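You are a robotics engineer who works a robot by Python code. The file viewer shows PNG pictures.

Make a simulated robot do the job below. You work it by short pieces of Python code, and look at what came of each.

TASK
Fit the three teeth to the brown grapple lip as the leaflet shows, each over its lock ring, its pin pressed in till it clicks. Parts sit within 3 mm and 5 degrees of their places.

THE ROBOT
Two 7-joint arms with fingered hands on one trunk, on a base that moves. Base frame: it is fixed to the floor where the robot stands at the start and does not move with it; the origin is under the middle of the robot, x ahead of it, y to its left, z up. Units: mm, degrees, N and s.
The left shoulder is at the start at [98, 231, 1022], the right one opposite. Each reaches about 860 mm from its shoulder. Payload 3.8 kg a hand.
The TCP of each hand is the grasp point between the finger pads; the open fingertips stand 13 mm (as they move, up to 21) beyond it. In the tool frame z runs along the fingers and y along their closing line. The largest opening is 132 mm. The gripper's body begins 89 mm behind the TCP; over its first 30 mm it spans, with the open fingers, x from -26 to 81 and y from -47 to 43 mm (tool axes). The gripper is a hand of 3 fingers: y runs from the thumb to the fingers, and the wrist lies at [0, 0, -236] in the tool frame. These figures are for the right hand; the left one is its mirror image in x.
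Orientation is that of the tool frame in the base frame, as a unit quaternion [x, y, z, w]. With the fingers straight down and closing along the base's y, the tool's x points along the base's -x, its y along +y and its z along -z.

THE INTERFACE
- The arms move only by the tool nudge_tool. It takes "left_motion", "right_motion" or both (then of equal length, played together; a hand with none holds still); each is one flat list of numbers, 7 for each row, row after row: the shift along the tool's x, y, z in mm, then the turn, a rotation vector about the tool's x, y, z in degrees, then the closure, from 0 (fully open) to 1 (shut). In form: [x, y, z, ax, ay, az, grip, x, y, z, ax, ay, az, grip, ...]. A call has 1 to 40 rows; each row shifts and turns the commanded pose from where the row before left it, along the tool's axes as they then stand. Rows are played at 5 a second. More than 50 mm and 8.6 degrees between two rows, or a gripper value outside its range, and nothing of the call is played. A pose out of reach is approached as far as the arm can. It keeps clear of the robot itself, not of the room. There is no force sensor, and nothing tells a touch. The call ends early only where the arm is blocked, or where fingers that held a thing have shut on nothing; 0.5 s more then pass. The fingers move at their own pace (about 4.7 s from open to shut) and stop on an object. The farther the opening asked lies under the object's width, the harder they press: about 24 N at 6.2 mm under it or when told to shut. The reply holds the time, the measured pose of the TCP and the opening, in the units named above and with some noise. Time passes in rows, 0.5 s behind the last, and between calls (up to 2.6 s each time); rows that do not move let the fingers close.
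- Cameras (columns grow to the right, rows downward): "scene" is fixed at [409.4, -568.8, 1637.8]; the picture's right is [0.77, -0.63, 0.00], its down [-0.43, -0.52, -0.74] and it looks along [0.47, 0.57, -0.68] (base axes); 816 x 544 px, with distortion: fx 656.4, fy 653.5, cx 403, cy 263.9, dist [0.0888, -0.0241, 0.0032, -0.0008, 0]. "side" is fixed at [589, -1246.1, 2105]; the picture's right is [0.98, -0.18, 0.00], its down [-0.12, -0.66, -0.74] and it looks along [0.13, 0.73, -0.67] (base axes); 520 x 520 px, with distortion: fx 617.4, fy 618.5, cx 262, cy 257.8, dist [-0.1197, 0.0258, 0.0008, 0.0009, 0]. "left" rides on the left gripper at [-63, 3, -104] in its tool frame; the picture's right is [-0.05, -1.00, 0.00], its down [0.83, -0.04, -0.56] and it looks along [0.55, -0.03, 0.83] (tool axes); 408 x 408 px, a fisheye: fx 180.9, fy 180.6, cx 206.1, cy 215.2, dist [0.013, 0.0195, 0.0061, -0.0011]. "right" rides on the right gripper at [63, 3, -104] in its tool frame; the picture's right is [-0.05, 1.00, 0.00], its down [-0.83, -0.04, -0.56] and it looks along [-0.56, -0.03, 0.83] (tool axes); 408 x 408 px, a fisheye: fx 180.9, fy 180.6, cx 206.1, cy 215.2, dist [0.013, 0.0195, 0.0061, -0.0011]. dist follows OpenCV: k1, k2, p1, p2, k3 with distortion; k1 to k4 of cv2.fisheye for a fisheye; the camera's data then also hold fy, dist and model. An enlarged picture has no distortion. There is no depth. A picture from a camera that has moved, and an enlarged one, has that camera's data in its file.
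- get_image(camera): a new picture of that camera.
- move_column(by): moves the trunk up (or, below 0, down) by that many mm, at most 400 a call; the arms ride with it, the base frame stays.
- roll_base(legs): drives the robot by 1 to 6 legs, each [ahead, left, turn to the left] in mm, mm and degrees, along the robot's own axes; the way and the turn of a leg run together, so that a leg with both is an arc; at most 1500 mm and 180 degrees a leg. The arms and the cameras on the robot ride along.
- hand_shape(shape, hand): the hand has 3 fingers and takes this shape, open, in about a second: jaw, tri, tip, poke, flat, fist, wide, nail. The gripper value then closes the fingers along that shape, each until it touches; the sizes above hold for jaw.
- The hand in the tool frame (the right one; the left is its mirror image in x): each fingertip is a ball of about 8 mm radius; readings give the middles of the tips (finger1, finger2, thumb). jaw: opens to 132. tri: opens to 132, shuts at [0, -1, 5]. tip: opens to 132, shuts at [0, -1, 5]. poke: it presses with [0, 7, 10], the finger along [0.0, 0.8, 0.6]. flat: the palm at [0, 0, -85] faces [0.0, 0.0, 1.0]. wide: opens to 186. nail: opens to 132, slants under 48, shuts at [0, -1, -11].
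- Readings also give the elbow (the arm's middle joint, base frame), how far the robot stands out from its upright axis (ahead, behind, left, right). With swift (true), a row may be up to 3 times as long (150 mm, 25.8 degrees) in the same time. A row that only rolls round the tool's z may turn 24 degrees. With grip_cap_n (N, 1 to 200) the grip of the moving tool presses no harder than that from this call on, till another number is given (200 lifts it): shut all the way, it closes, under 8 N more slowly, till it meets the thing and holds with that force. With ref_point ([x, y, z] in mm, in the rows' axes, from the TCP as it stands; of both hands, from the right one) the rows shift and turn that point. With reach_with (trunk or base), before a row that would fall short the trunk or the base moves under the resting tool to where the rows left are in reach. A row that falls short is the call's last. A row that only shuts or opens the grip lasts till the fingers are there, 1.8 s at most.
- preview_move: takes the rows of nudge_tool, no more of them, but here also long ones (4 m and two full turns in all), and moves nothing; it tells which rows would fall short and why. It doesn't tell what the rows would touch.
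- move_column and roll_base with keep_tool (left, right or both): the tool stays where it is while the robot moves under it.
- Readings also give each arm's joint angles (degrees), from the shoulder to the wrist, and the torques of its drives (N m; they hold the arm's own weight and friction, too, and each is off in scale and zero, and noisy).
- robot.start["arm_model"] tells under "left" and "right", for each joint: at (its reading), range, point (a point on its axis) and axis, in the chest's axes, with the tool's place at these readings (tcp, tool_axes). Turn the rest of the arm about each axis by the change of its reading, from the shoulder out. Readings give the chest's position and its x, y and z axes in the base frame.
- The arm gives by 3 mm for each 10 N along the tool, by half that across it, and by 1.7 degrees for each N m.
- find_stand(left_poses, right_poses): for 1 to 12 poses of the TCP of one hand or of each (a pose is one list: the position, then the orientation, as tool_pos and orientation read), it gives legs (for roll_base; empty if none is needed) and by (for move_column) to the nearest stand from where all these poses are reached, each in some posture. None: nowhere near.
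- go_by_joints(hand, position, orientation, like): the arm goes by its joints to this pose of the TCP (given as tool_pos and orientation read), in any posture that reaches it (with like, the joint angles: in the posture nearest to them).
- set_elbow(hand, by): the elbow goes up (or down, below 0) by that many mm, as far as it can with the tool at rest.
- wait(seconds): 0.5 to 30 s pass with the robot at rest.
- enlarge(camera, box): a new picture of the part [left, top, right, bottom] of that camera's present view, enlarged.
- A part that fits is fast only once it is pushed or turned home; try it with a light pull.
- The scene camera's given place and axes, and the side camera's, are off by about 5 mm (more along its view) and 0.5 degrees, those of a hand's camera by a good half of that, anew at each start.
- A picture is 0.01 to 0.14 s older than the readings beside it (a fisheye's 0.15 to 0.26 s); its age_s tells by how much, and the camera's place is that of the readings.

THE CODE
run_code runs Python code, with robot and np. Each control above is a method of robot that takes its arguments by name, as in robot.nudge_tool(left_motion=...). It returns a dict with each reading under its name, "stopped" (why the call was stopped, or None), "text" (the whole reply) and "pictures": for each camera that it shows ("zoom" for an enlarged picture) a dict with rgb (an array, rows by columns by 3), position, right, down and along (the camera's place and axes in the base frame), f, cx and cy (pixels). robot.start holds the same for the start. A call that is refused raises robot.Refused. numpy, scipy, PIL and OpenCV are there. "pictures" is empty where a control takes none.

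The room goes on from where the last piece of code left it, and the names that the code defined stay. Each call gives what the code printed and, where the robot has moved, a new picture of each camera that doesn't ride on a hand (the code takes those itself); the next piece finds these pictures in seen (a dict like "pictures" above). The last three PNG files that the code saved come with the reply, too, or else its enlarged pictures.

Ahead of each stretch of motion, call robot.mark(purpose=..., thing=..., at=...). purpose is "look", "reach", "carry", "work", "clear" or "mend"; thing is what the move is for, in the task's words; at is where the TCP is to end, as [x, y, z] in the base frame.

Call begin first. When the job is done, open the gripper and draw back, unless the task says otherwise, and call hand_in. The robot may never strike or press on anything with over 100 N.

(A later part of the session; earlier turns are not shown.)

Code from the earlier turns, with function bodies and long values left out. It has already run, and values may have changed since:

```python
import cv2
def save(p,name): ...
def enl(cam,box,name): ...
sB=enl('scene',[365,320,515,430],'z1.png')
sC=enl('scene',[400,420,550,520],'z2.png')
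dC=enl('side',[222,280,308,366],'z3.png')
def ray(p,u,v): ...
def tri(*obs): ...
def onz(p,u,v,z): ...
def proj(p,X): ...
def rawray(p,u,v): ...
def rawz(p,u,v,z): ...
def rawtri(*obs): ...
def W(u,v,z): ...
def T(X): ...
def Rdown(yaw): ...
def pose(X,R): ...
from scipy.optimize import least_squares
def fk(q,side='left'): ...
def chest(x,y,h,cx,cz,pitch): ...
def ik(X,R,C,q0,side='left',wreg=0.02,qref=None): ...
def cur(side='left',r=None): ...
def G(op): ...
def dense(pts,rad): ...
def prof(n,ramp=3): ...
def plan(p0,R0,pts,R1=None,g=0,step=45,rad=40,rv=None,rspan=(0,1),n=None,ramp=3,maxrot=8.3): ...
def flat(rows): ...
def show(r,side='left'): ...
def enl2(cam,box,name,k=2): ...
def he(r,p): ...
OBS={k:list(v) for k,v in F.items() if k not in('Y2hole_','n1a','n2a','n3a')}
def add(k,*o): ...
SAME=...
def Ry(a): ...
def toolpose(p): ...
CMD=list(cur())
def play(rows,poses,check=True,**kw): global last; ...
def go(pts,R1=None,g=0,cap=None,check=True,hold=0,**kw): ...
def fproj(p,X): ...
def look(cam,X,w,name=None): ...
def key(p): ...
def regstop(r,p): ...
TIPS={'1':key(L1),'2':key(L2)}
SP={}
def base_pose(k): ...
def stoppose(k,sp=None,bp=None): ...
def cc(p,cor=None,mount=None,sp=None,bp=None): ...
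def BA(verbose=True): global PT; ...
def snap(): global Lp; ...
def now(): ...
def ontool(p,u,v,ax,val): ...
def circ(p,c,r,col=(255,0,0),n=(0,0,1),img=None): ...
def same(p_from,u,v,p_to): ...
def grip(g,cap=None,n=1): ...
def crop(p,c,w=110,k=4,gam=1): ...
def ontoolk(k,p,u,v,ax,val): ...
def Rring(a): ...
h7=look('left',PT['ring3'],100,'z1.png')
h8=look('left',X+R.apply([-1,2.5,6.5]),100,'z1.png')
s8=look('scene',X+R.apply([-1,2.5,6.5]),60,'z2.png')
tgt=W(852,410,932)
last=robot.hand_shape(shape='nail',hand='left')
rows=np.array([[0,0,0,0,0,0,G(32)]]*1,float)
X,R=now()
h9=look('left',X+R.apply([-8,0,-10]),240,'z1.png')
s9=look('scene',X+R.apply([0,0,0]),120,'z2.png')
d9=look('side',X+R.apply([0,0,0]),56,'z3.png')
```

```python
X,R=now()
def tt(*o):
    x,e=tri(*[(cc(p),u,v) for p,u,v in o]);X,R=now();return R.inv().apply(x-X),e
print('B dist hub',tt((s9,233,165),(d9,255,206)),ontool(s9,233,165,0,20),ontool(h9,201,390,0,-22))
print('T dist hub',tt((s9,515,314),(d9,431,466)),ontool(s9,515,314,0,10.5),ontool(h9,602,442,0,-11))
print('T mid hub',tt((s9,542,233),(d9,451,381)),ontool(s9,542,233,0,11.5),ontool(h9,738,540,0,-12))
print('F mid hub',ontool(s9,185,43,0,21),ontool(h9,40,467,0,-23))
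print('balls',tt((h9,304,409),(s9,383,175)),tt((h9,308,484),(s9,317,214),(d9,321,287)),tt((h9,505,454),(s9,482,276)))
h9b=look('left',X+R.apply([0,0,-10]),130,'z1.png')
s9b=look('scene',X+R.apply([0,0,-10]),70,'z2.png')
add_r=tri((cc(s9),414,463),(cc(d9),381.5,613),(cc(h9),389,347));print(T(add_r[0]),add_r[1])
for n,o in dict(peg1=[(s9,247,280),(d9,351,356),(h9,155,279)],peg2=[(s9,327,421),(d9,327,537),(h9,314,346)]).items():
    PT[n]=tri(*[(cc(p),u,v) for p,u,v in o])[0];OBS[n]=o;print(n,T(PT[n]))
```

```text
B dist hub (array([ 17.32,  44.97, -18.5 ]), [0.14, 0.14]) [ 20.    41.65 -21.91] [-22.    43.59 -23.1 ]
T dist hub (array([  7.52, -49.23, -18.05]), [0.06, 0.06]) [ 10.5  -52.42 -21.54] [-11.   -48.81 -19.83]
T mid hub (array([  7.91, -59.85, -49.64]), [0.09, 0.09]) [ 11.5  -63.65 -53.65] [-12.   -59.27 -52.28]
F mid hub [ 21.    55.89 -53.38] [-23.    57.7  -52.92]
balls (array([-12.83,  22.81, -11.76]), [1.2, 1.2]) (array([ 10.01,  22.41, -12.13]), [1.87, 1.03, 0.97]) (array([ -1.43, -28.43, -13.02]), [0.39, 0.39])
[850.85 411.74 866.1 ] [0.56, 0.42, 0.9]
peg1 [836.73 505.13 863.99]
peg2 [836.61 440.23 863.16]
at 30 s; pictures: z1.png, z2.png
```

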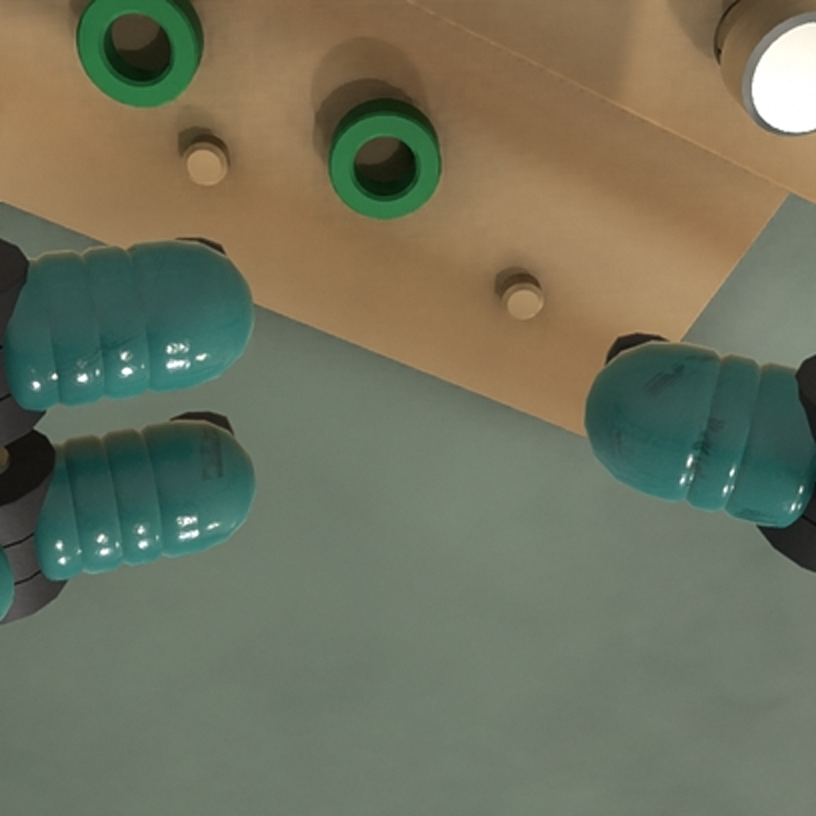

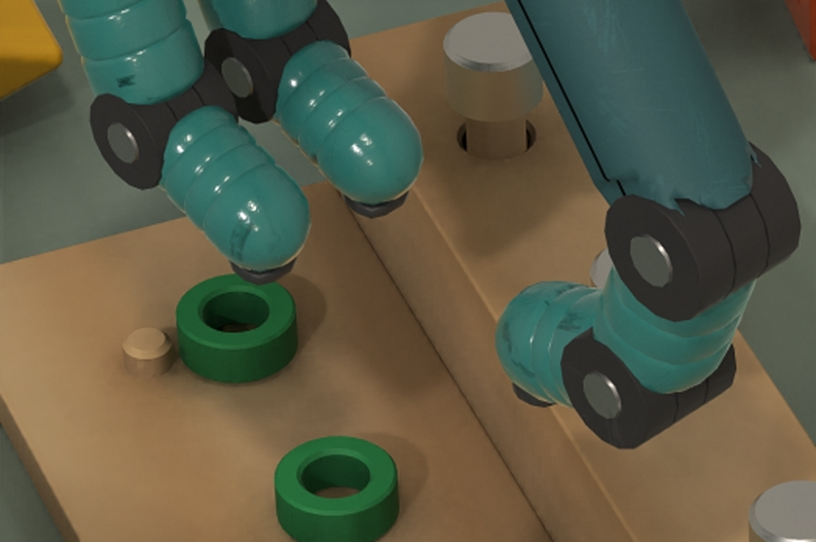

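```python
for k,u,v in [('pin1',117,69.5),('pin2',371,204),('pin3',567,308),('ring1',163,244),('ring2',285,297),('blkBL',597,374),('blkBR',662,290),('trayTL',62,295),('peg3',447,404)]: add(k,h9,u,v)
for k,u,v in [('ring2',138.5,46),('peg2',206.5,164),('peg3',523,301)]: add(k,h9b,u,v)
add('ring2',s9b,336,476);add('ring1',s9b,236,312)
OBS['ring3b']=[(s9,414,463),(d9,381.5,613),(h9,389,347),(h9b,384.5,166)]
SAME[1].append('ring3b');SAME.append(['peg1','peg2','peg3'])
TIPS['9']=key(Lp)
OBS['tA9']=[(h9b,181,313),(s9b,376,157)];OBS['tB9']=[(h9b,189,487),(s9b,263,224),(d9,321,287)];OBS['tT9']=[(h9b,665,419),(s9b,546,335)]
BA(['rin','hol','peg','tA9','tB9','tT9'])
X,R=now()
for k in ('ring3b','tA9','tB9','tT9'): print(k,R.inv().apply(PT[k]-X))
print('A nail',tt((h9b,220,247),(s9b,402,206)),ontool(s9b,382,213,0,-12.3))
print('B nail',tt((h9b,228,420),(s9b,290,273)),ontool(s9b,270,280,0,10.8),ontool(d9,321,325,0,10.8))
print('T nail',ontool(h9b,612,345,0,-5),ontool(s9b,515,392,0,5))
```

```text
scene [ 5.91 -1.   -4.6  -0.24  0.18  0.28]
side [ 0.76  3.08 -2.73  0.01  0.32 -0.2 ]
right [ 1.1   4.36 -3.15 -0.15 -0.03 -0.19]
mount [-2.58  3.94 -2.23  0.22  0.19  0.09] cost 75.11137767020861
stop [ 863.75  264.69 1196.07] [-0.25 -0.66 -0.44] [-0.02 -0.01  0.03]
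stop [842.57 407.07 924.55] [0.07 0.77 0.05] [ 0.01 -0.01  0.01]
stop [852.22 409.91 872.33] [-0.7  -0.07  0.5 ] [-0.    0.01 -0.  ]
stop [851.02 410.92 932.18] [ 0.75  0.12 -0.21] [ 0.01  0.   -0.04]
ring1 uvz [851.23 503.83 865.78] [0.2, 0.3, 0.3, 0.3, 0.2, 0.1]
ring2 uvz [851.64 457.65 865.75] [0.2, 0.4, 0.1, 0.1, 0.1, 0.1, 0.2]
ring3 uvz [851.47 412.54 865.87] [0.1, 0.2, 0.4, 0.4, 0.2, 0.1, 0.1]
hole1 uvz [789.33 120.01 937.25] [0.0, 0.3, 0.3, 0.0]
hole2 uvz [788.96   9.79 937.28] [0.1, 0.0, 0.2, 0.0]
hole3 uvz [ 788.52 -100.41  937.32] [0.3, 0.4, 0.0, 0.1]
peg3 uvz [835.82 376.07 862.63] [0.0, 0.2, 0.3, 0.2, 0.2, 0.1]
peg1 uvz [836.09 506.01 862.66] [0.3, 0.5, 0.2]
peg2 uvz [835.98 440.51 862.65] [0.3, 0.1, 0.1, 0.1]
ring3b uvz [850.24 412.09 865.75] [0.2, 0.0, 0.3, 0.1]
tA9 uvz [853.7  437.72 943.22] [0.7, 0.3]
tB9 uvz [832.28 428.98 943.33] [0.7, 0.5, 0.9]
tT9 uvz [862.88 385.23 943.58] [1.3, 1.3]
ring3b [ 1.09  1.16 66.23]
tA9 [-11.8   24.07 -11.1 ]
tB9 [ 11.33  24.01 -11.23]
tT9 [ -0.63 -28.03 -11.76]
A nail (array([-14.82,  21.08,  -1.59]), [0.12, 0.12]) [-12.3   22.75  -0.65]
B nail (array([ 8.53, 20.78, -1.82]), [0.11, 0.11]) [10.8  22.72 -0.58] [10.8  22.02 -1.57]
T nail [ -5.   -24.31  -2.76] [  5.   -25.22  -3.05]
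at 30 s; pictures: none, as the robot has not moved
```

```python
def aim(Xw,Rw=None):
    X,R=now();return CMD[0]+(Xw-X),(None if Rw is None else Rw*R.inv()*CMD[1])
Rw=Ry(17);Xw=PT['ring3b']-Rw.apply([-.3,1.0,0]);Xw[2]=PT['ring3b'][2]-8-1+.6
tgt,Rt=aim(Xw,Rw)
robot.mark(purpose='mend',thing='lock ring',at=list(Xw))
go([tgt+[0,0,35],tgt],Rt,g=G(28),step=18,rad=25,rspan=(0,.5),ramp=4)
h10=look('left',PT['ring3b'],110,'z3.png')
grip(1,cap=5)
h11=look('left',PT['ring3b'],110,'z1.png')
s11=look('scene',PT['ring3b'],60,'z2.png')
```

```text
t 32.3 stopped None | uvz [850.27 409.53 859.4 ] rot [-0.13 -0.1  16.86] gap 27.9 tips [[-12.2, 21.6, -10.9], [11.9, 21.9, -11.3], [-0.5, -23.1, -12.0]]
   q [105.1, 96.0, -91.6, 116.1, -83.2, 71.9, -27.8] tq [8.48, 3.29, 4.29, -0.31, -0.05, -0.08, -0.01] elbow uvz [ 627.31  591.9  1182.8 ]
he [ -62.53    2.59 -104.38] [-25.91  27.24 -90.03]
   cmd [850.47 410.   857.37] cam-derived [850.7  409.29 859.08] diff [ 0.23 -0.71  1.71] rotdiff [ 0.22 -0.17 -0.1 ]
t 33.8 stopped None | uvz [850.13 410.01 859.1 ] rot [-0.02 -0.11 16.86] gap 11.7 tips [[-11.9, 13.2, -10.4], [11.4, 12.5, -10.9], [0.3, -15.9, -12.2]]
   q [105.1, 96.0, -91.6, 116.2, -83.3, 72.0, -27.7] tq [8.89, 2.93, 4.56, -0.24, 0.11, -0.16, -0.05] elbow uvz [ 630.4  592.7 1185.1]
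he [ -62.43    2.6  -104.38] [-25.93  27.23 -90.08]
   cmd [850.47 410.   857.37] cam-derived [850.44 409.76 858.8 ] diff [-0.03 -0.24  1.43] rotdiff [ 0.35 -0.17 -0.07]
at 34 s; pictures: scene, side, z3.png, z1.png, z2.png
```

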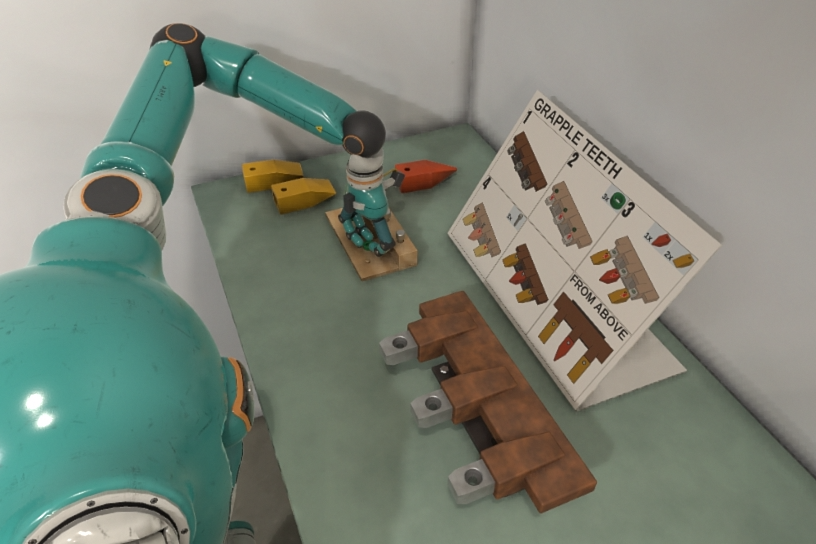

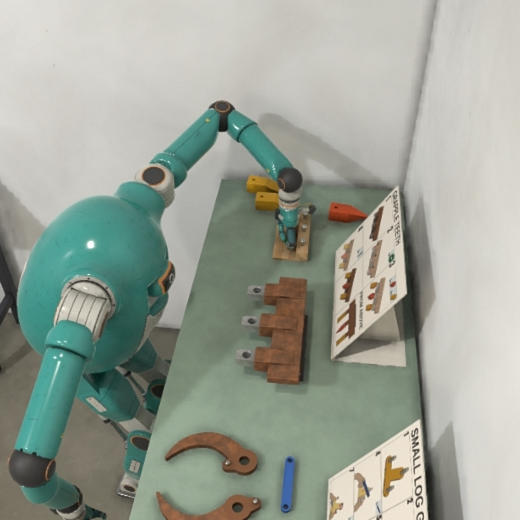

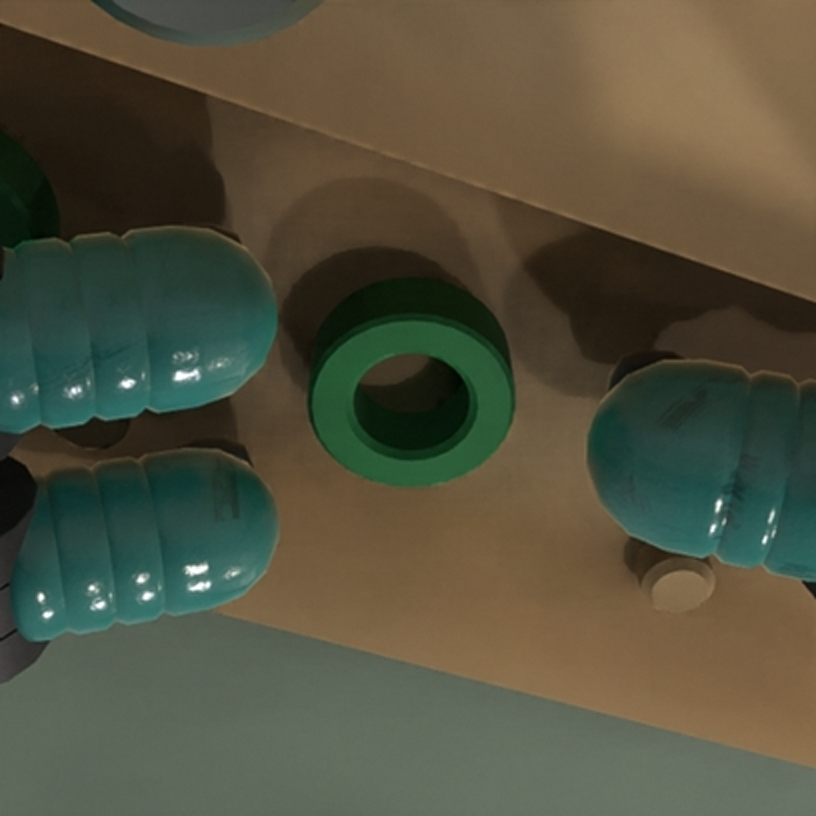

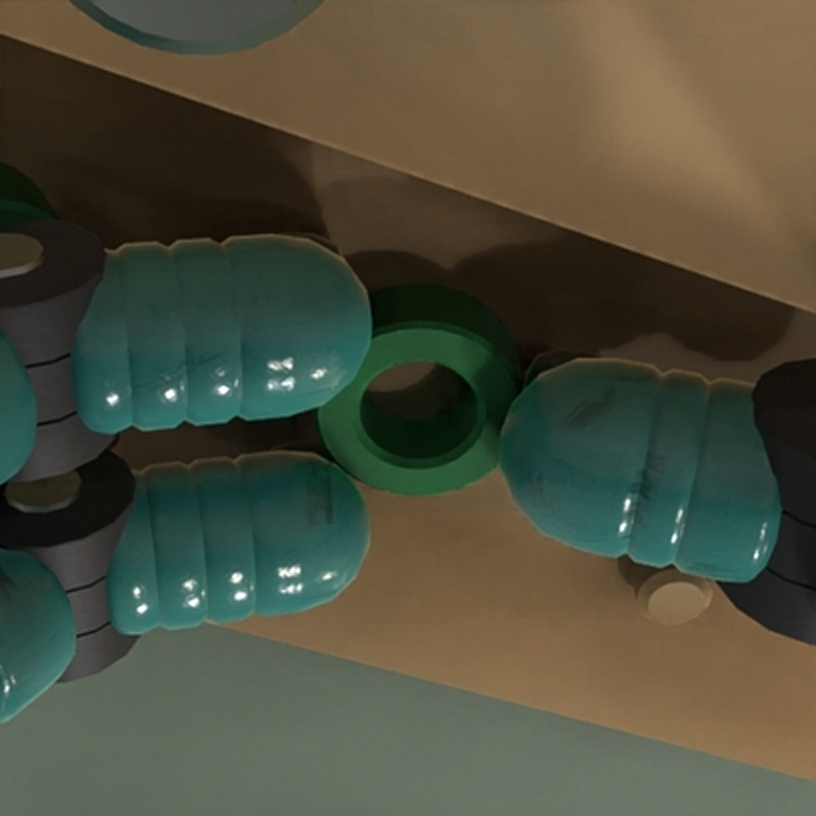

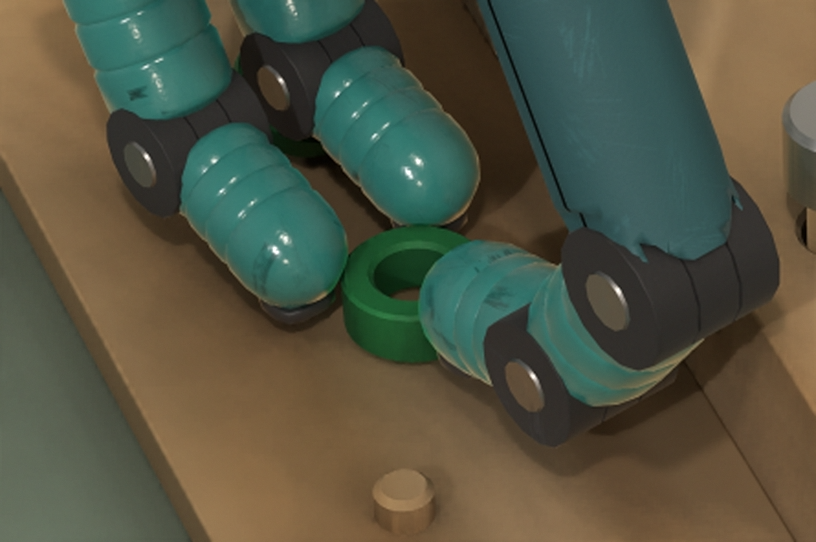

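```python
robot.mark(purpose='carry',thing='lock ring',at=list(PT['hole3']+[0,0,2]))
def line(steps,g,dirn=(0,0,1),**kw):
    d=CMD[1].inv().apply(np.array(dirn,float));rows=np.array([[*(d*s),0,0,0,g] for s in steps])
    play(rows,[(CMD[0]+np.array(dirn)*sum(steps),CMD[1])],False,**kw)
line([2,2,2,3,5,4],1)
X,R=now()
h12=look('left',X+R.apply([0,0,-6]),110,'z1.png')
s12=look('scene',X+R.apply([0,0,-6]),60,'z2.png')
print(same(h11,419,415,h12)[1:])
```

```text
t 35.4 stopped None | uvz [851.62 410.24 874.8 ] rot [-0.24 -0.08 16.86] gap 10.7 tips [[-11.9, 13.2, -10.4], [11.8, 11.1, -10.7], [0.3, -15.9, -12.2]]
   q [106.4, 97.0, -90.2, 116.1, -81.5, 74.4, -28.6] tq [9.71, 3.54, 5.02, -0.35, 0.09, 0.0, -0.08] elbow uvz [ 623.89  592.87 1188.6 ]
he [ -61.94    3.08 -105.19] [-26.02  27.23 -90.16]
   cmd [850.47 410.   875.37] cam-derived [851.23 410.36 875.33] diff [ 0.76  0.36 -0.04] rotdiff [ 0.21 -0.11 -0.  ]
(395.4896820349761, 414.97724960254374)
at 35 s; pictures: scene, side, z1.png, z2.png
```

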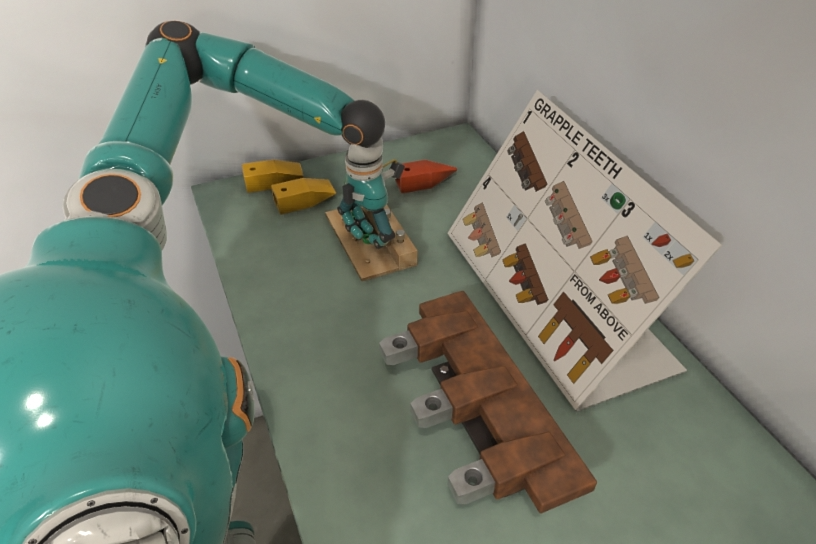

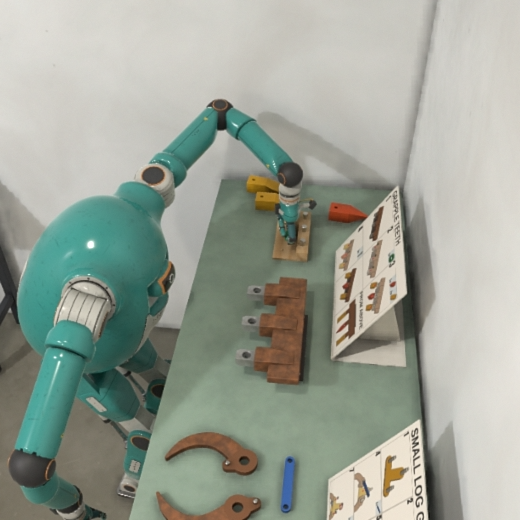

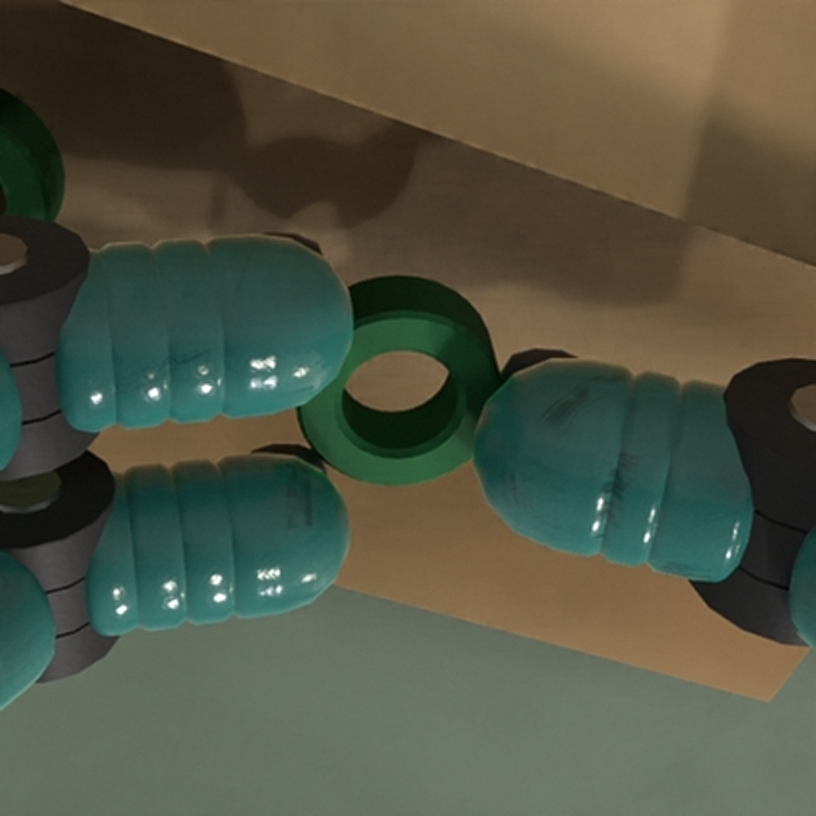

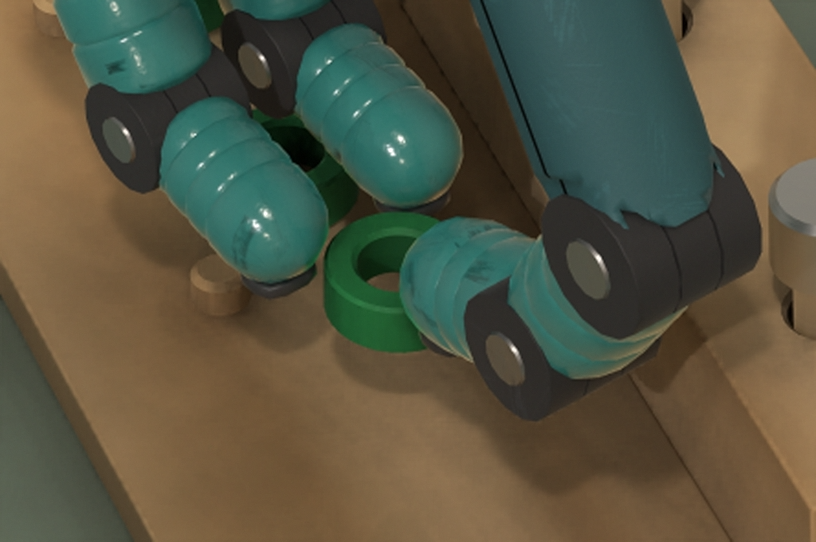

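```python
RT,e=tt((h12,398,402),(s12,391,259));print(RT,e)
Rw=Ry(17);Xw=PT['hole3']+[0,0,8+12]-Rw.apply(RT)
tgt,Rt=aim(Xw,Rw)
robot.mark(purpose='carry',thing='lock ring',at=list(Xw-[0,0,14]))
p0=CMD[0]
go([[p0[0],p0[1],990],[tgt[0],tgt[1],995],tgt],Rt,g=1,step=42,rad=[90,40],ramp=4)
X,R=now()
h13=look('left',X+R.apply(RT)+[0,0,-15],130,'z1.png')
s13=look('scene',X+R.apply(RT)+[0,0,-10],100,'z2.png')
d13=look('side',X+R.apply(RT)+[0,0,-10],44,'z3.png')
```

```text
[-0.41  1.26 -6.82] [0.94, 0.94]
t 39.6 stopped None | uvz [ 787.67 -101.02  949.9 ] rot [-0.11  0.02 16.86] gap 11.2 tips [[-11.9, 13.2, -10.4], [11.8, 11.1, -10.7], [-0.2, -15.2, -12.1]]
   q [133.2, 17.5, -85.3, 80.5, -69.8, 81.9, 19.6] tq [15.34, 6.6, 5.06, -1.15, 0.03, -0.12, 0.0] elbow uvz [ 774.01  194.03 1218.9 ]
he [ -62.12    2.49 -104.61] [-25.87  27.17 -90.01]
   cmd [ 787.58 -102.04  950.76] cam-derived [ 787.84 -101.37  949.73] diff [ 0.26  0.67 -1.03] rotdiff [ 0.08 -0.19 -0.17]
at 40 s; pictures: scene, side, z1.png, z2.png, z3.png
```

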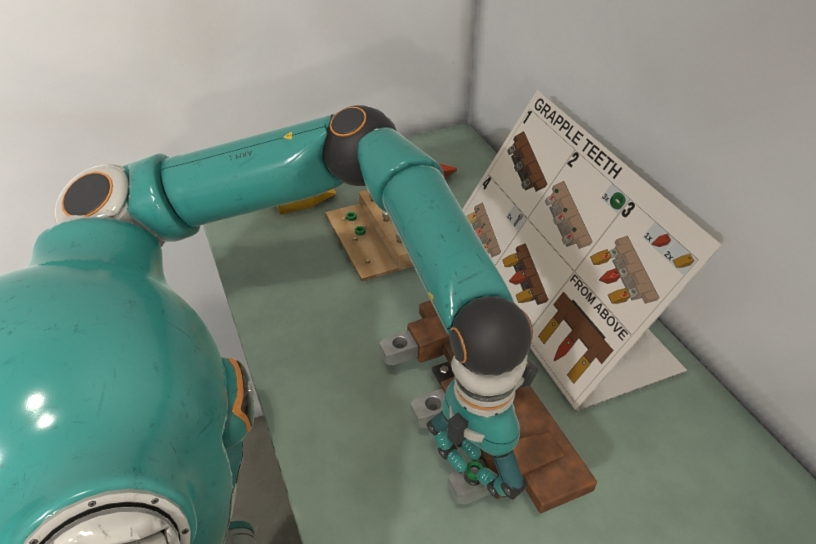

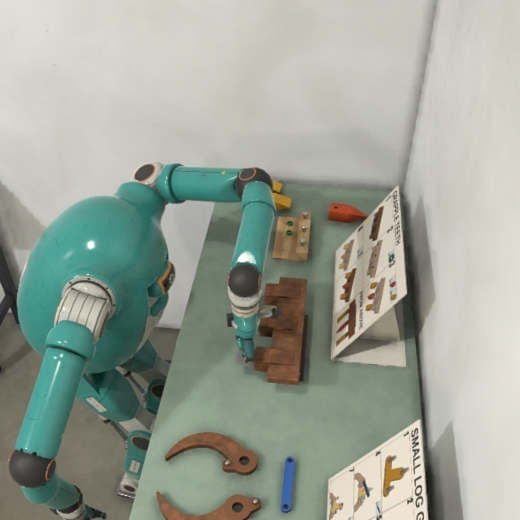

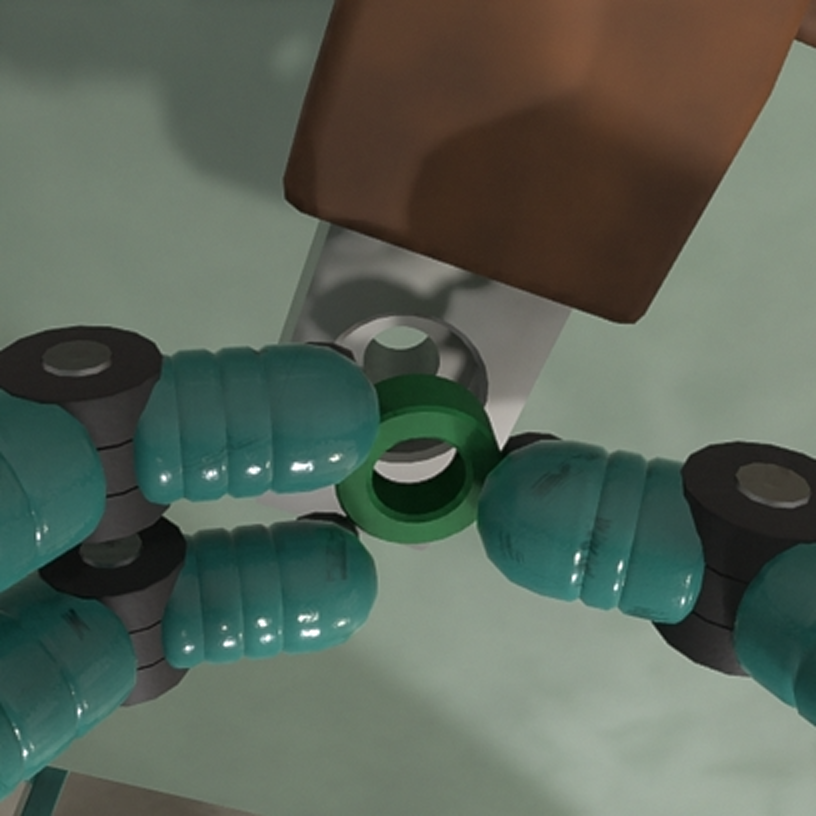

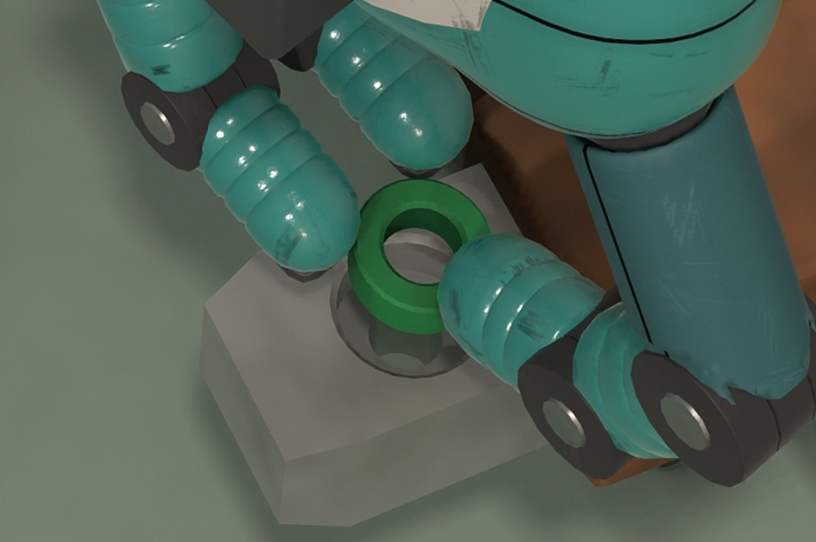

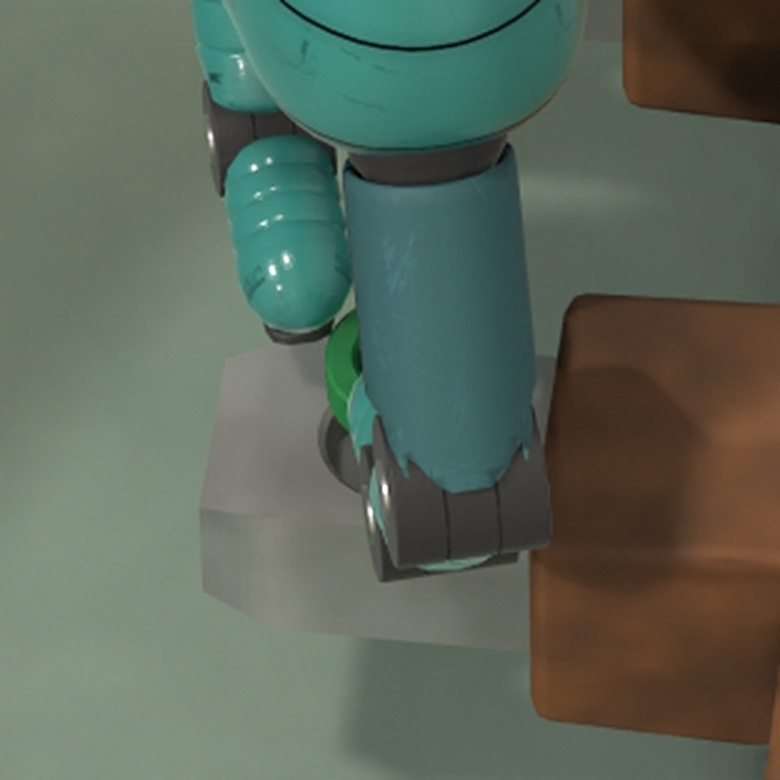

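```python
from scipy.ndimage import map_coordinates,gaussian_filter
def cpts(c,r,n=(0,0,1),k=72):
    n=np.array(n,float);n/=np.linalg.norm(n);a=np.cross(n,[1,0,0.]);a/=np.linalg.norm(a);b=np.cross(n,a);t=np.linspace(0,2*np.pi,k,endpoint=False)[:,None]
    return c+r*(a*np.cos(t)+b*np.sin(t))
def masks(p):
    im=p['rgb'].astype(float)+1;r,g,b=im[...,0],im[...,1],im[...,2]
    green=(g>1.45*r)&(g>1.38*b);teal=(g>1.25*r)&(b>1.15*r)&(g<1.3*b)
    return green,teal
def segd(P,poly):
    a=poly[None];b=np.roll(poly,-1,0)[None];ab=b-a;t=np.clip(((P[:,None]-a)*ab).sum(-1)/((ab*ab).sum(-1)+1e-12),0,1)
    d=np.linalg.norm(P[:,None]-a-t[...,None]*ab,axis=-1).min(1)
    cr=ab[...,0]*(P[:,None]-a)[...,1]-ab[...,1]*(P[:,None]-a)[...,0];ins=(cr>=-1e-6).all(1)|(cr<=1e-6).all(1)
    return np.where(ins,-d,d)
from scipy.spatial import ConvexHull
RR=[9.85,5.15,8.0]
def ringsil(q,c,n,RR):
    ro,ri,h=RR;n=n/np.linalg.norm(n)
    o=proj(q,np.vstack([cpts(c-n*z,r,n) for z,r in((0,ro-.5),(.5,ro),(h-.5,ro),(h,ro-.5))]));o=o[ConvexHull(o).vertices]
    return o,proj(q,cpts(c-n*.7,ri,n)),proj(q,cpts(c-n*(h-.7),ri,n))
def fitring(ims,c0,free=False,name=None,tiltprior=.3):
    data=[]
    for p in ims:
        q=cc(p);g,t=masks(p);s=q['f']/((c0-q['position'])@q['along'])
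        g=cv2.morphologyEx(g.astype(np.uint8),cv2.MORPH_OPEN,np.ones((3,3)));t=cv2.morphologyEx(t.astype(np.uint8),cv2.MORPH_OPEN,np.ones((3,3)));t=cv2.dilate(t,np.ones((15,15)))>0
        e=cv2.morphologyEx(g,cv2.MORPH_GRADIENT,cv2.getStructuringElement(cv2.MORPH_CROSS,(3,3)))>0
        P=np.argwhere(e&~t)[:,::-1].astype(float);P=P[np.linalg.norm(P-proj(q,c0-[0,0,4]),axis=1)<16*s];data.append((q,P[::max(1,len(P)//250)],s))
    def f(x):
        res=[x[3:5]/tiltprior];rr=x[5:8] if free else RR
        for q,P,s in data:
            o,a,b=ringsil(q,x[:3],np.array([x[3],x[4],1]),rr);d1=segd(P,o);d2=np.maximum(segd(P,a),segd(P,b));res.append(np.where(abs(d1)<abs(d2),d1,d2)/s)
        return np.concatenate(res)
    s_=least_squares(f,np.r_[c0,0,0,RR] if free else np.r_[c0,0,0],loss='cauchy',f_scale=.3,x_scale=[1,1,1,.1,.1]+[1]*(3 if free else 0));x=s_.x;n=np.array([x[3],x[4],1]);n/=np.linalg.norm(n)
    print('ring top uvz',T(x[:3]),'tilt uv deg',np.degrees(T(n)[:2]),'med res',np.median(abs(s_.fun)).round(2),x[5:])
    if name:
        out=[]
        for p,(q,P,s) in zip(ims,data):
            im=p['rgb'].copy()
            for pl in ringsil(q,x[:3],n,x[5:8] if free else RR): cv2.polylines(im,[(pl*16).astype(np.int32)],True,(255,0,0),1,cv2.LINE_AA,4)
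            out.append(crop({'rgb':im},proj(q,x[:3]-[0,0,6]),300,2))
        save(np.hstack(out),name)
    return x[:3],n
def edgefit(model,x0,prior,ws=(10,6,3,2),bad=None,minc=3,name=None):
    # model(x)-> list of (pic, 2D polyline)
    x=np.array(x0,float);cache={}
    for w in ws:
        tg_=[]
        for p,pl in model(x):
            if id(p) not in cache:
                t=cv2.dilate(cv2.morphologyEx((bad(p) if bad else masks(p)[1]).astype(np.uint8),cv2.MORPH_OPEN,np.ones((3,3))),np.ones((13,13)))>0
                cache[id(p)]=(gaussian_filter(p['rgb'].astype(float),(1,1,0)),t)
            im,t=cache[id(p)];tn=np.gradient(pl,axis=0);tn/=np.linalg.norm(tn,axis=1)[:,None]+1e-9;nr=tn[:,::-1]*[1,-1]
            o=np.arange(-w-1,w+1.01,.25);S=pl[:,None]+o[None,:,None]*nr[:,None]
            pr=np.stack([map_coordinates(im[...,c],[S[...,1],S[...,0]],order=1,mode='nearest') for c in range(3)],-1)
            gm=np.linalg.norm(pr[:,8:]-pr[:,:-8],axis=-1)/2;j=gm.argmax(1);Q=pl+o[4:-4][j][:,None]*nr
            H,Wd=t.shape;ok=(gm.max(1)>minc)&(j>0)&(j<gm.shape[1]-1)&(Q[:,0]>2)&(Q[:,1]>2)&(Q[:,0]<Wd-3)&(Q[:,1]<H-3)
            ok&=~t[np.clip(Q[:,1].astype(int),0,H-1),np.clip(Q[:,0].astype(int),0,Wd-1)];tg_.append((Q,nr,ok))
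        def f(x): return np.concatenate([(((pl-Q)*nr).sum(1))[ok] for (p,pl),(Q,nr,ok) in zip(model(x),tg_)]+[(x-x0)/prior])
        s=least_squares(f,x,loss='cauchy',f_scale=max(.7,w/4));x=s.x
    print('edgefit n',len(s.fun),'med',np.median(abs(s.fun)).round(2))
    if name:
        ims={}
        for (p,pl),(Q,nr,ok) in zip(model(x),tg_):
            im=ims.setdefault(id(p),p['rgb'].copy())
            for a,k in zip(pl,ok):
                if abs(a).max()<2000: cv2.circle(im,tuple((a*16).astype(int).tolist()),14,(0,0,255) if k else (255,0,255),-1,cv2.LINE_AA,4)
        H=max(i.shape[0] for i in ims.values());save(np.hstack([np.pad(i,((0,H-i.shape[0]),(0,0),(0,0))) for i in ims.values()]),name)
    return x
def fitcirc(p,c0,r,name=None,ws=(8,4,2),bad=None,rprior=.02):
    q=cc(p);x=edgefit(lambda x:[(p,proj(q,cpts(c0+[x[0],x[1],0],r+x[2],k=120)))],np.zeros(3),np.array([5,5,rprior]),ws,bad,name=name)
    return c0+[x[0],x[1],0],r+x[2]
fitring([s9,d9,h9b,s8],PT['ring3b'],free=True)
X,R=now()
c,n=fitring([h13,s13],X+R.apply(RT),name='z1.png')
gt=lambda p:masks(p)[0]|masks(p)[1]
for p_ in (sC,s13,dC): 
    a,r_=fitcirc(p_,PT['hole3'],11.3,ws=(3,2),rprior=1,bad=gt);print(T(a),r_)
a,r_=fitcirc(h13,onz(cc(h13),407,389,PT['hole3'][2]),11.3,'z2.png',ws=(4,2),bad=gt,rprior=1);print(T(a),r_)
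```

```text
ring top uvz [850.03 412.06 866.56] tilt uv deg [-0.56 -0.52] med res 0.12 [9.6  5.49 8.06]
ring top uvz [ 788.38 -101.67  955.96] tilt uv deg [-0.26 -9.47] med res 0.14 []
edgefit n 116 med 0.21
[ 788.44 -100.23  937.32] 11.352566272451357
edgefit n 52 med 0.21
[ 788.48 -100.25  937.32] 11.349016215694352
edgefit n 121 med 0.28
[ 788.42 -101.31  937.32] 10.494611929604146
edgefit n 46 med 0.18
[789.47 -99.19 937.32] 11.18867275020266
at 40 s; pictures: z1.png, z2.png
```

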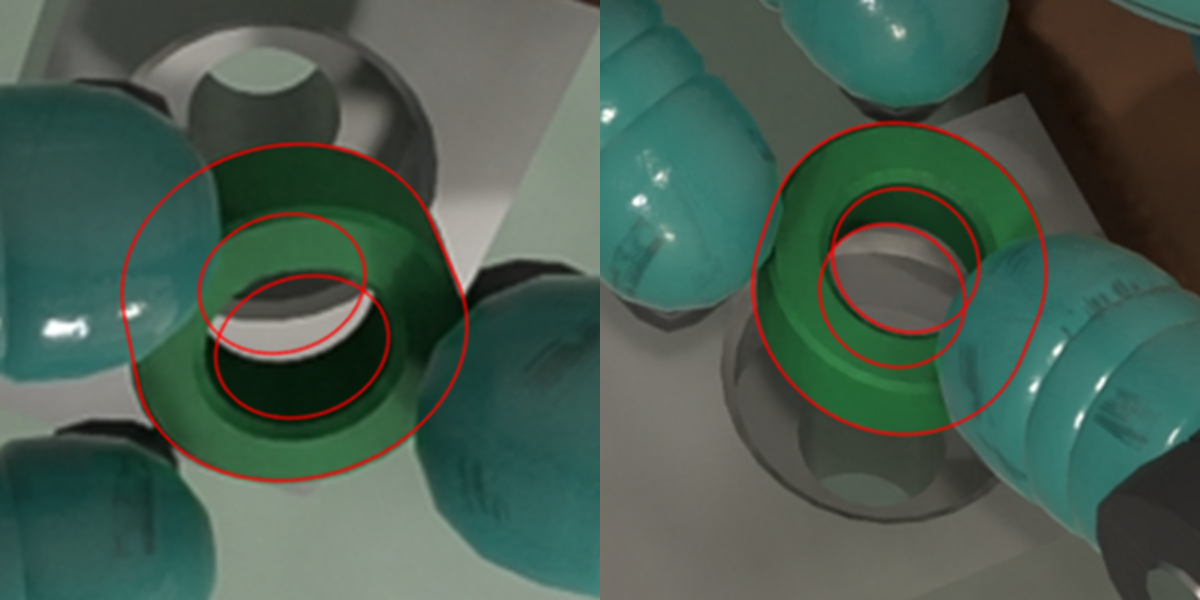

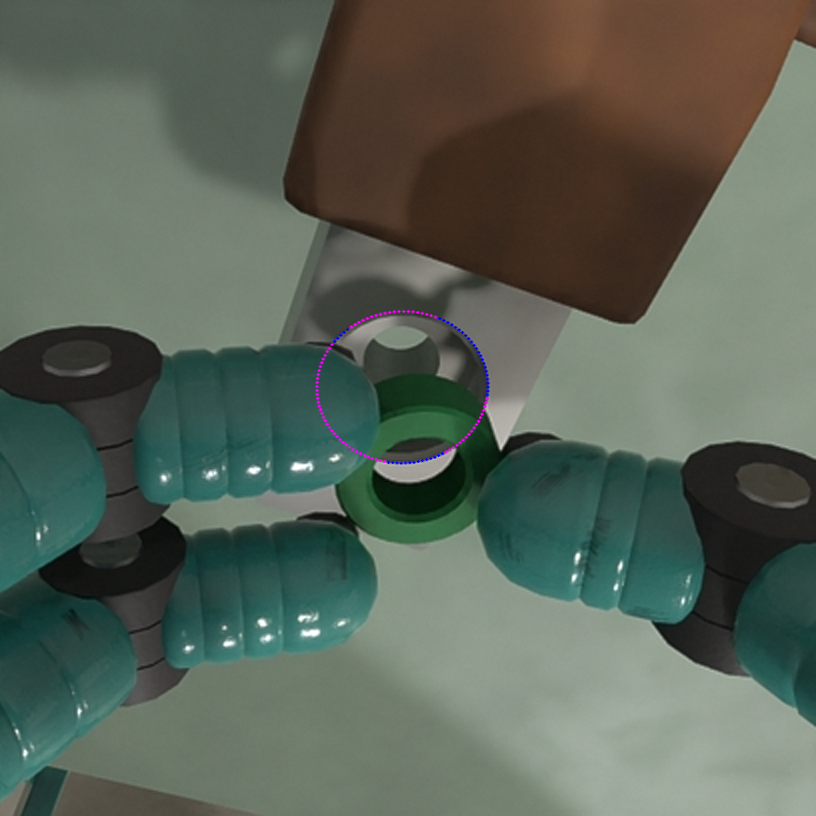

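```python
RR[:]=[9.65,5.45,8.0]
HOLE={3:W(788.46,-100.24,937.3)}
for i in (1,2):
    a_,r_=fitcirc(sB,onz(cc(sB),*OBS['hole%d'%i][0][1:],937.3),11.35,ws=(3,2),bad=gt);HOLE[i]=a_;print(i,T(a_))
SP[key(Lp)]=np.r_[(HOLE[3]-a)*[1,1,0],0,0,0]
c,n=fitring([h13,s13],c)
print('earlier');fitring([h12,s12],stoppose(key(h12))[0]+Ry(17).apply(RT))
X,R=now();b=c-8*n;print('bottom',T(b),'tool',R.inv().apply(b-X),T(X))
d=HOLE[3]+W(0,-.3,0)-b;d[2]=938.5-X[2];print(T(d))
robot.mark(purpose='carry',thing='lock ring',at=list(X+d))
go([CMD[0]+d*[1,1,.4],CMD[0]+d],g=1,step=5,rad=3,ramp=2)
X,R=now()
h14=look('left',HOLE[3],130,'z2.png')
s14=look('scene',HOLE[3],100,'z3.png')
c,n=fitring([h14,s14],c+d,name='z1.png');print('bottom-hole',T(c-8*n-HOLE[3]))
```

```text
edgefit n 112 med 0.17
1 [789.31 120.23 937.3 ]
edgefit n 115 med 0.19
2 [788.86   9.96 937.3 ]
ring top uvz [ 787.98 -102.23  957.33] tilt uv deg [-0.61 -7.37] med res 0.15 []
earlier
ring top uvz [851.61 411.72 882.09] tilt uv deg [ 2.25 -5.31] med res 0.22 []
bottom [ 788.07 -101.2   949.39] tool [-1.56  0.66  0.41] [ 786.76 -102.28  949.8 ]
[  0.39   0.66 -11.3 ]
t 40.7 stopped None | uvz [ 787.53 -100.54  938.9 ] rot [-0.11  0.02 16.86] gap 11.2 tips [[-11.9, 13.2, -10.4], [11.8, 11.1, -10.7], [-0.2, -15.2, -12.1]]
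   q [132.2, 17.4, -86.0, 81.1, -70.7, 80.9, 19.9] tq [15.46, 5.6, 4.95, -1.6, 0.01, 0.01, -0.07] elbow uvz [ 776.5   194.76 1211.5 ]
he [ -62.64    4.49 -104.51] [-26.01  27.27 -90.14]
   cmd [ 787.97 -101.38  939.46] cam-derived [787.38 -99.02 938.79] diff [-0.59  2.37 -0.67] rotdiff [ 0.15 -0.04 -0.04]
ring top uvz [ 788.53 -100.71  945.1 ] tilt uv deg [ 0.2  -8.61] med res 0.25 []
bottom-hole [ 0.04  0.73 -0.11]
at 41 s; pictures: scene, side, z2.png, z3.png, z1.png
```

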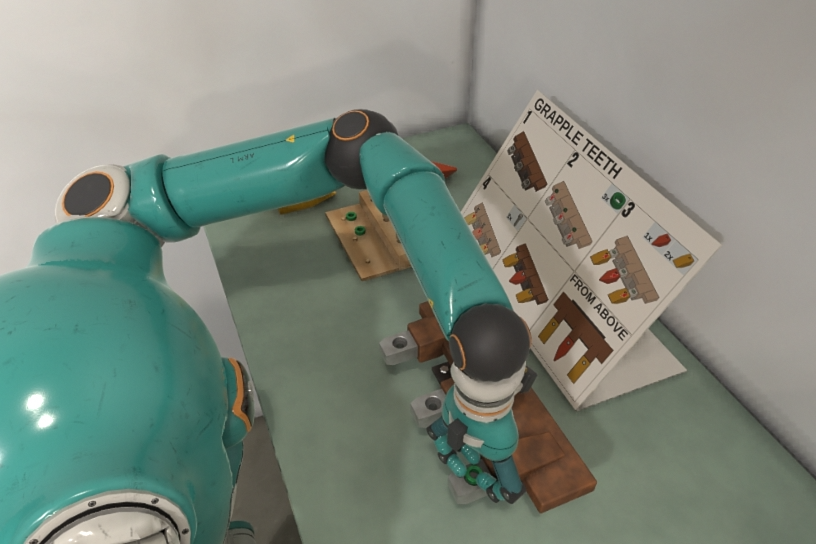

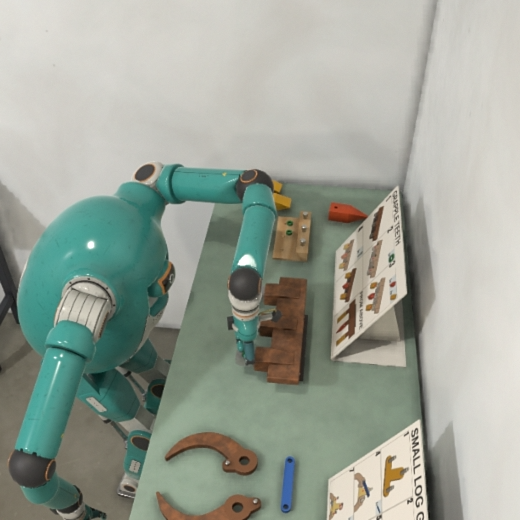

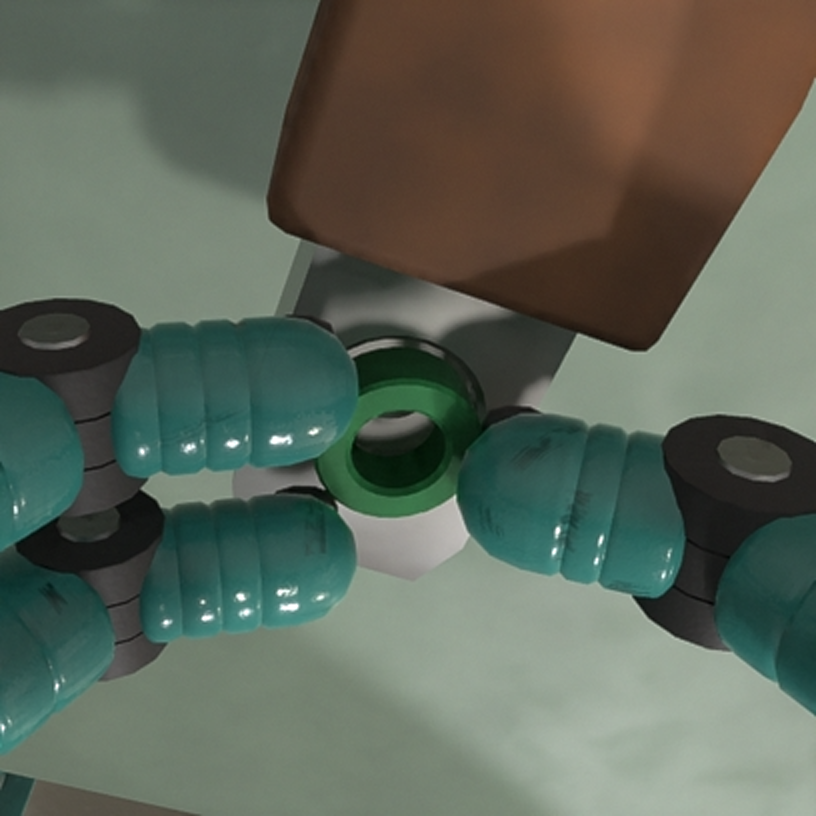

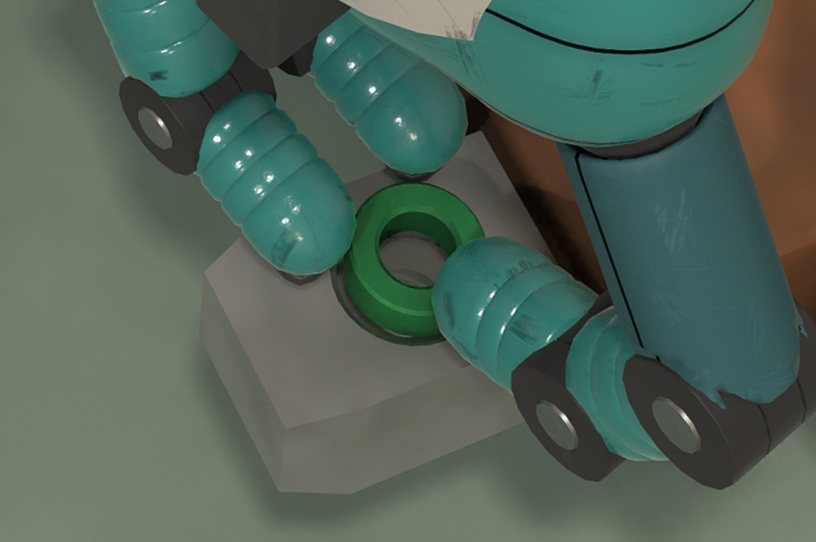

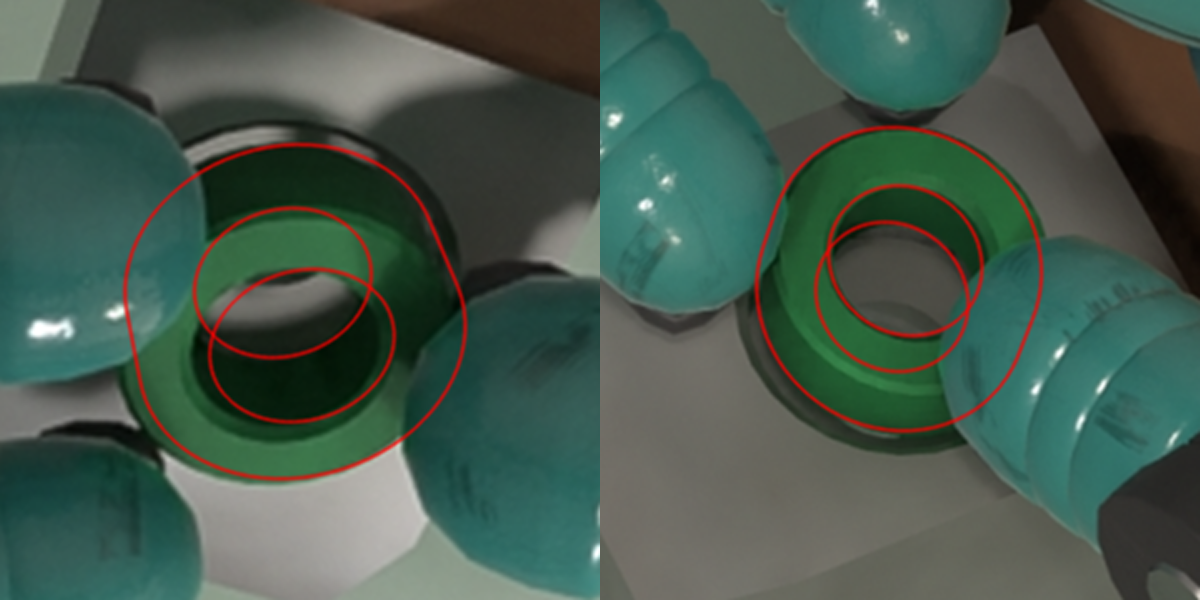

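```python
robot.mark(purpose='clear',thing='lock ring',at=list(X))
grip(G(28))
h15=look('left',HOLE[3],130,'z2.png')
s15=look('scene',HOLE[3],100,'z3.png')
```

```text
t 41.9 stopped None | uvz [ 787.6  -100.41  938.9 ] rot [-0.11  0.02 16.86] gap 25.7 tips [[-12.1, 21.3, -10.3], [12.4, 21.3, -11.4], [0.7, -22.7, -12.1]]
   q [132.2, 17.4, -85.9, 81.1, -70.7, 80.9, 19.9] tq [15.82, 6.24, 5.01, -1.33, 0.06, 0.0, -0.05] elbow uvz [ 776.5   194.76 1211.5 ]
he [ -62.64    4.39 -104.61] [-26.01  27.26 -90.14]
   cmd [ 787.97 -101.38  939.46] cam-derived [787.49 -99.04 938.88] diff [-0.48  2.34 -0.58] rotdiff [ 0.15 -0.06 -0.06]
at 42 s; pictures: scene, side, z2.png, z3.png
```

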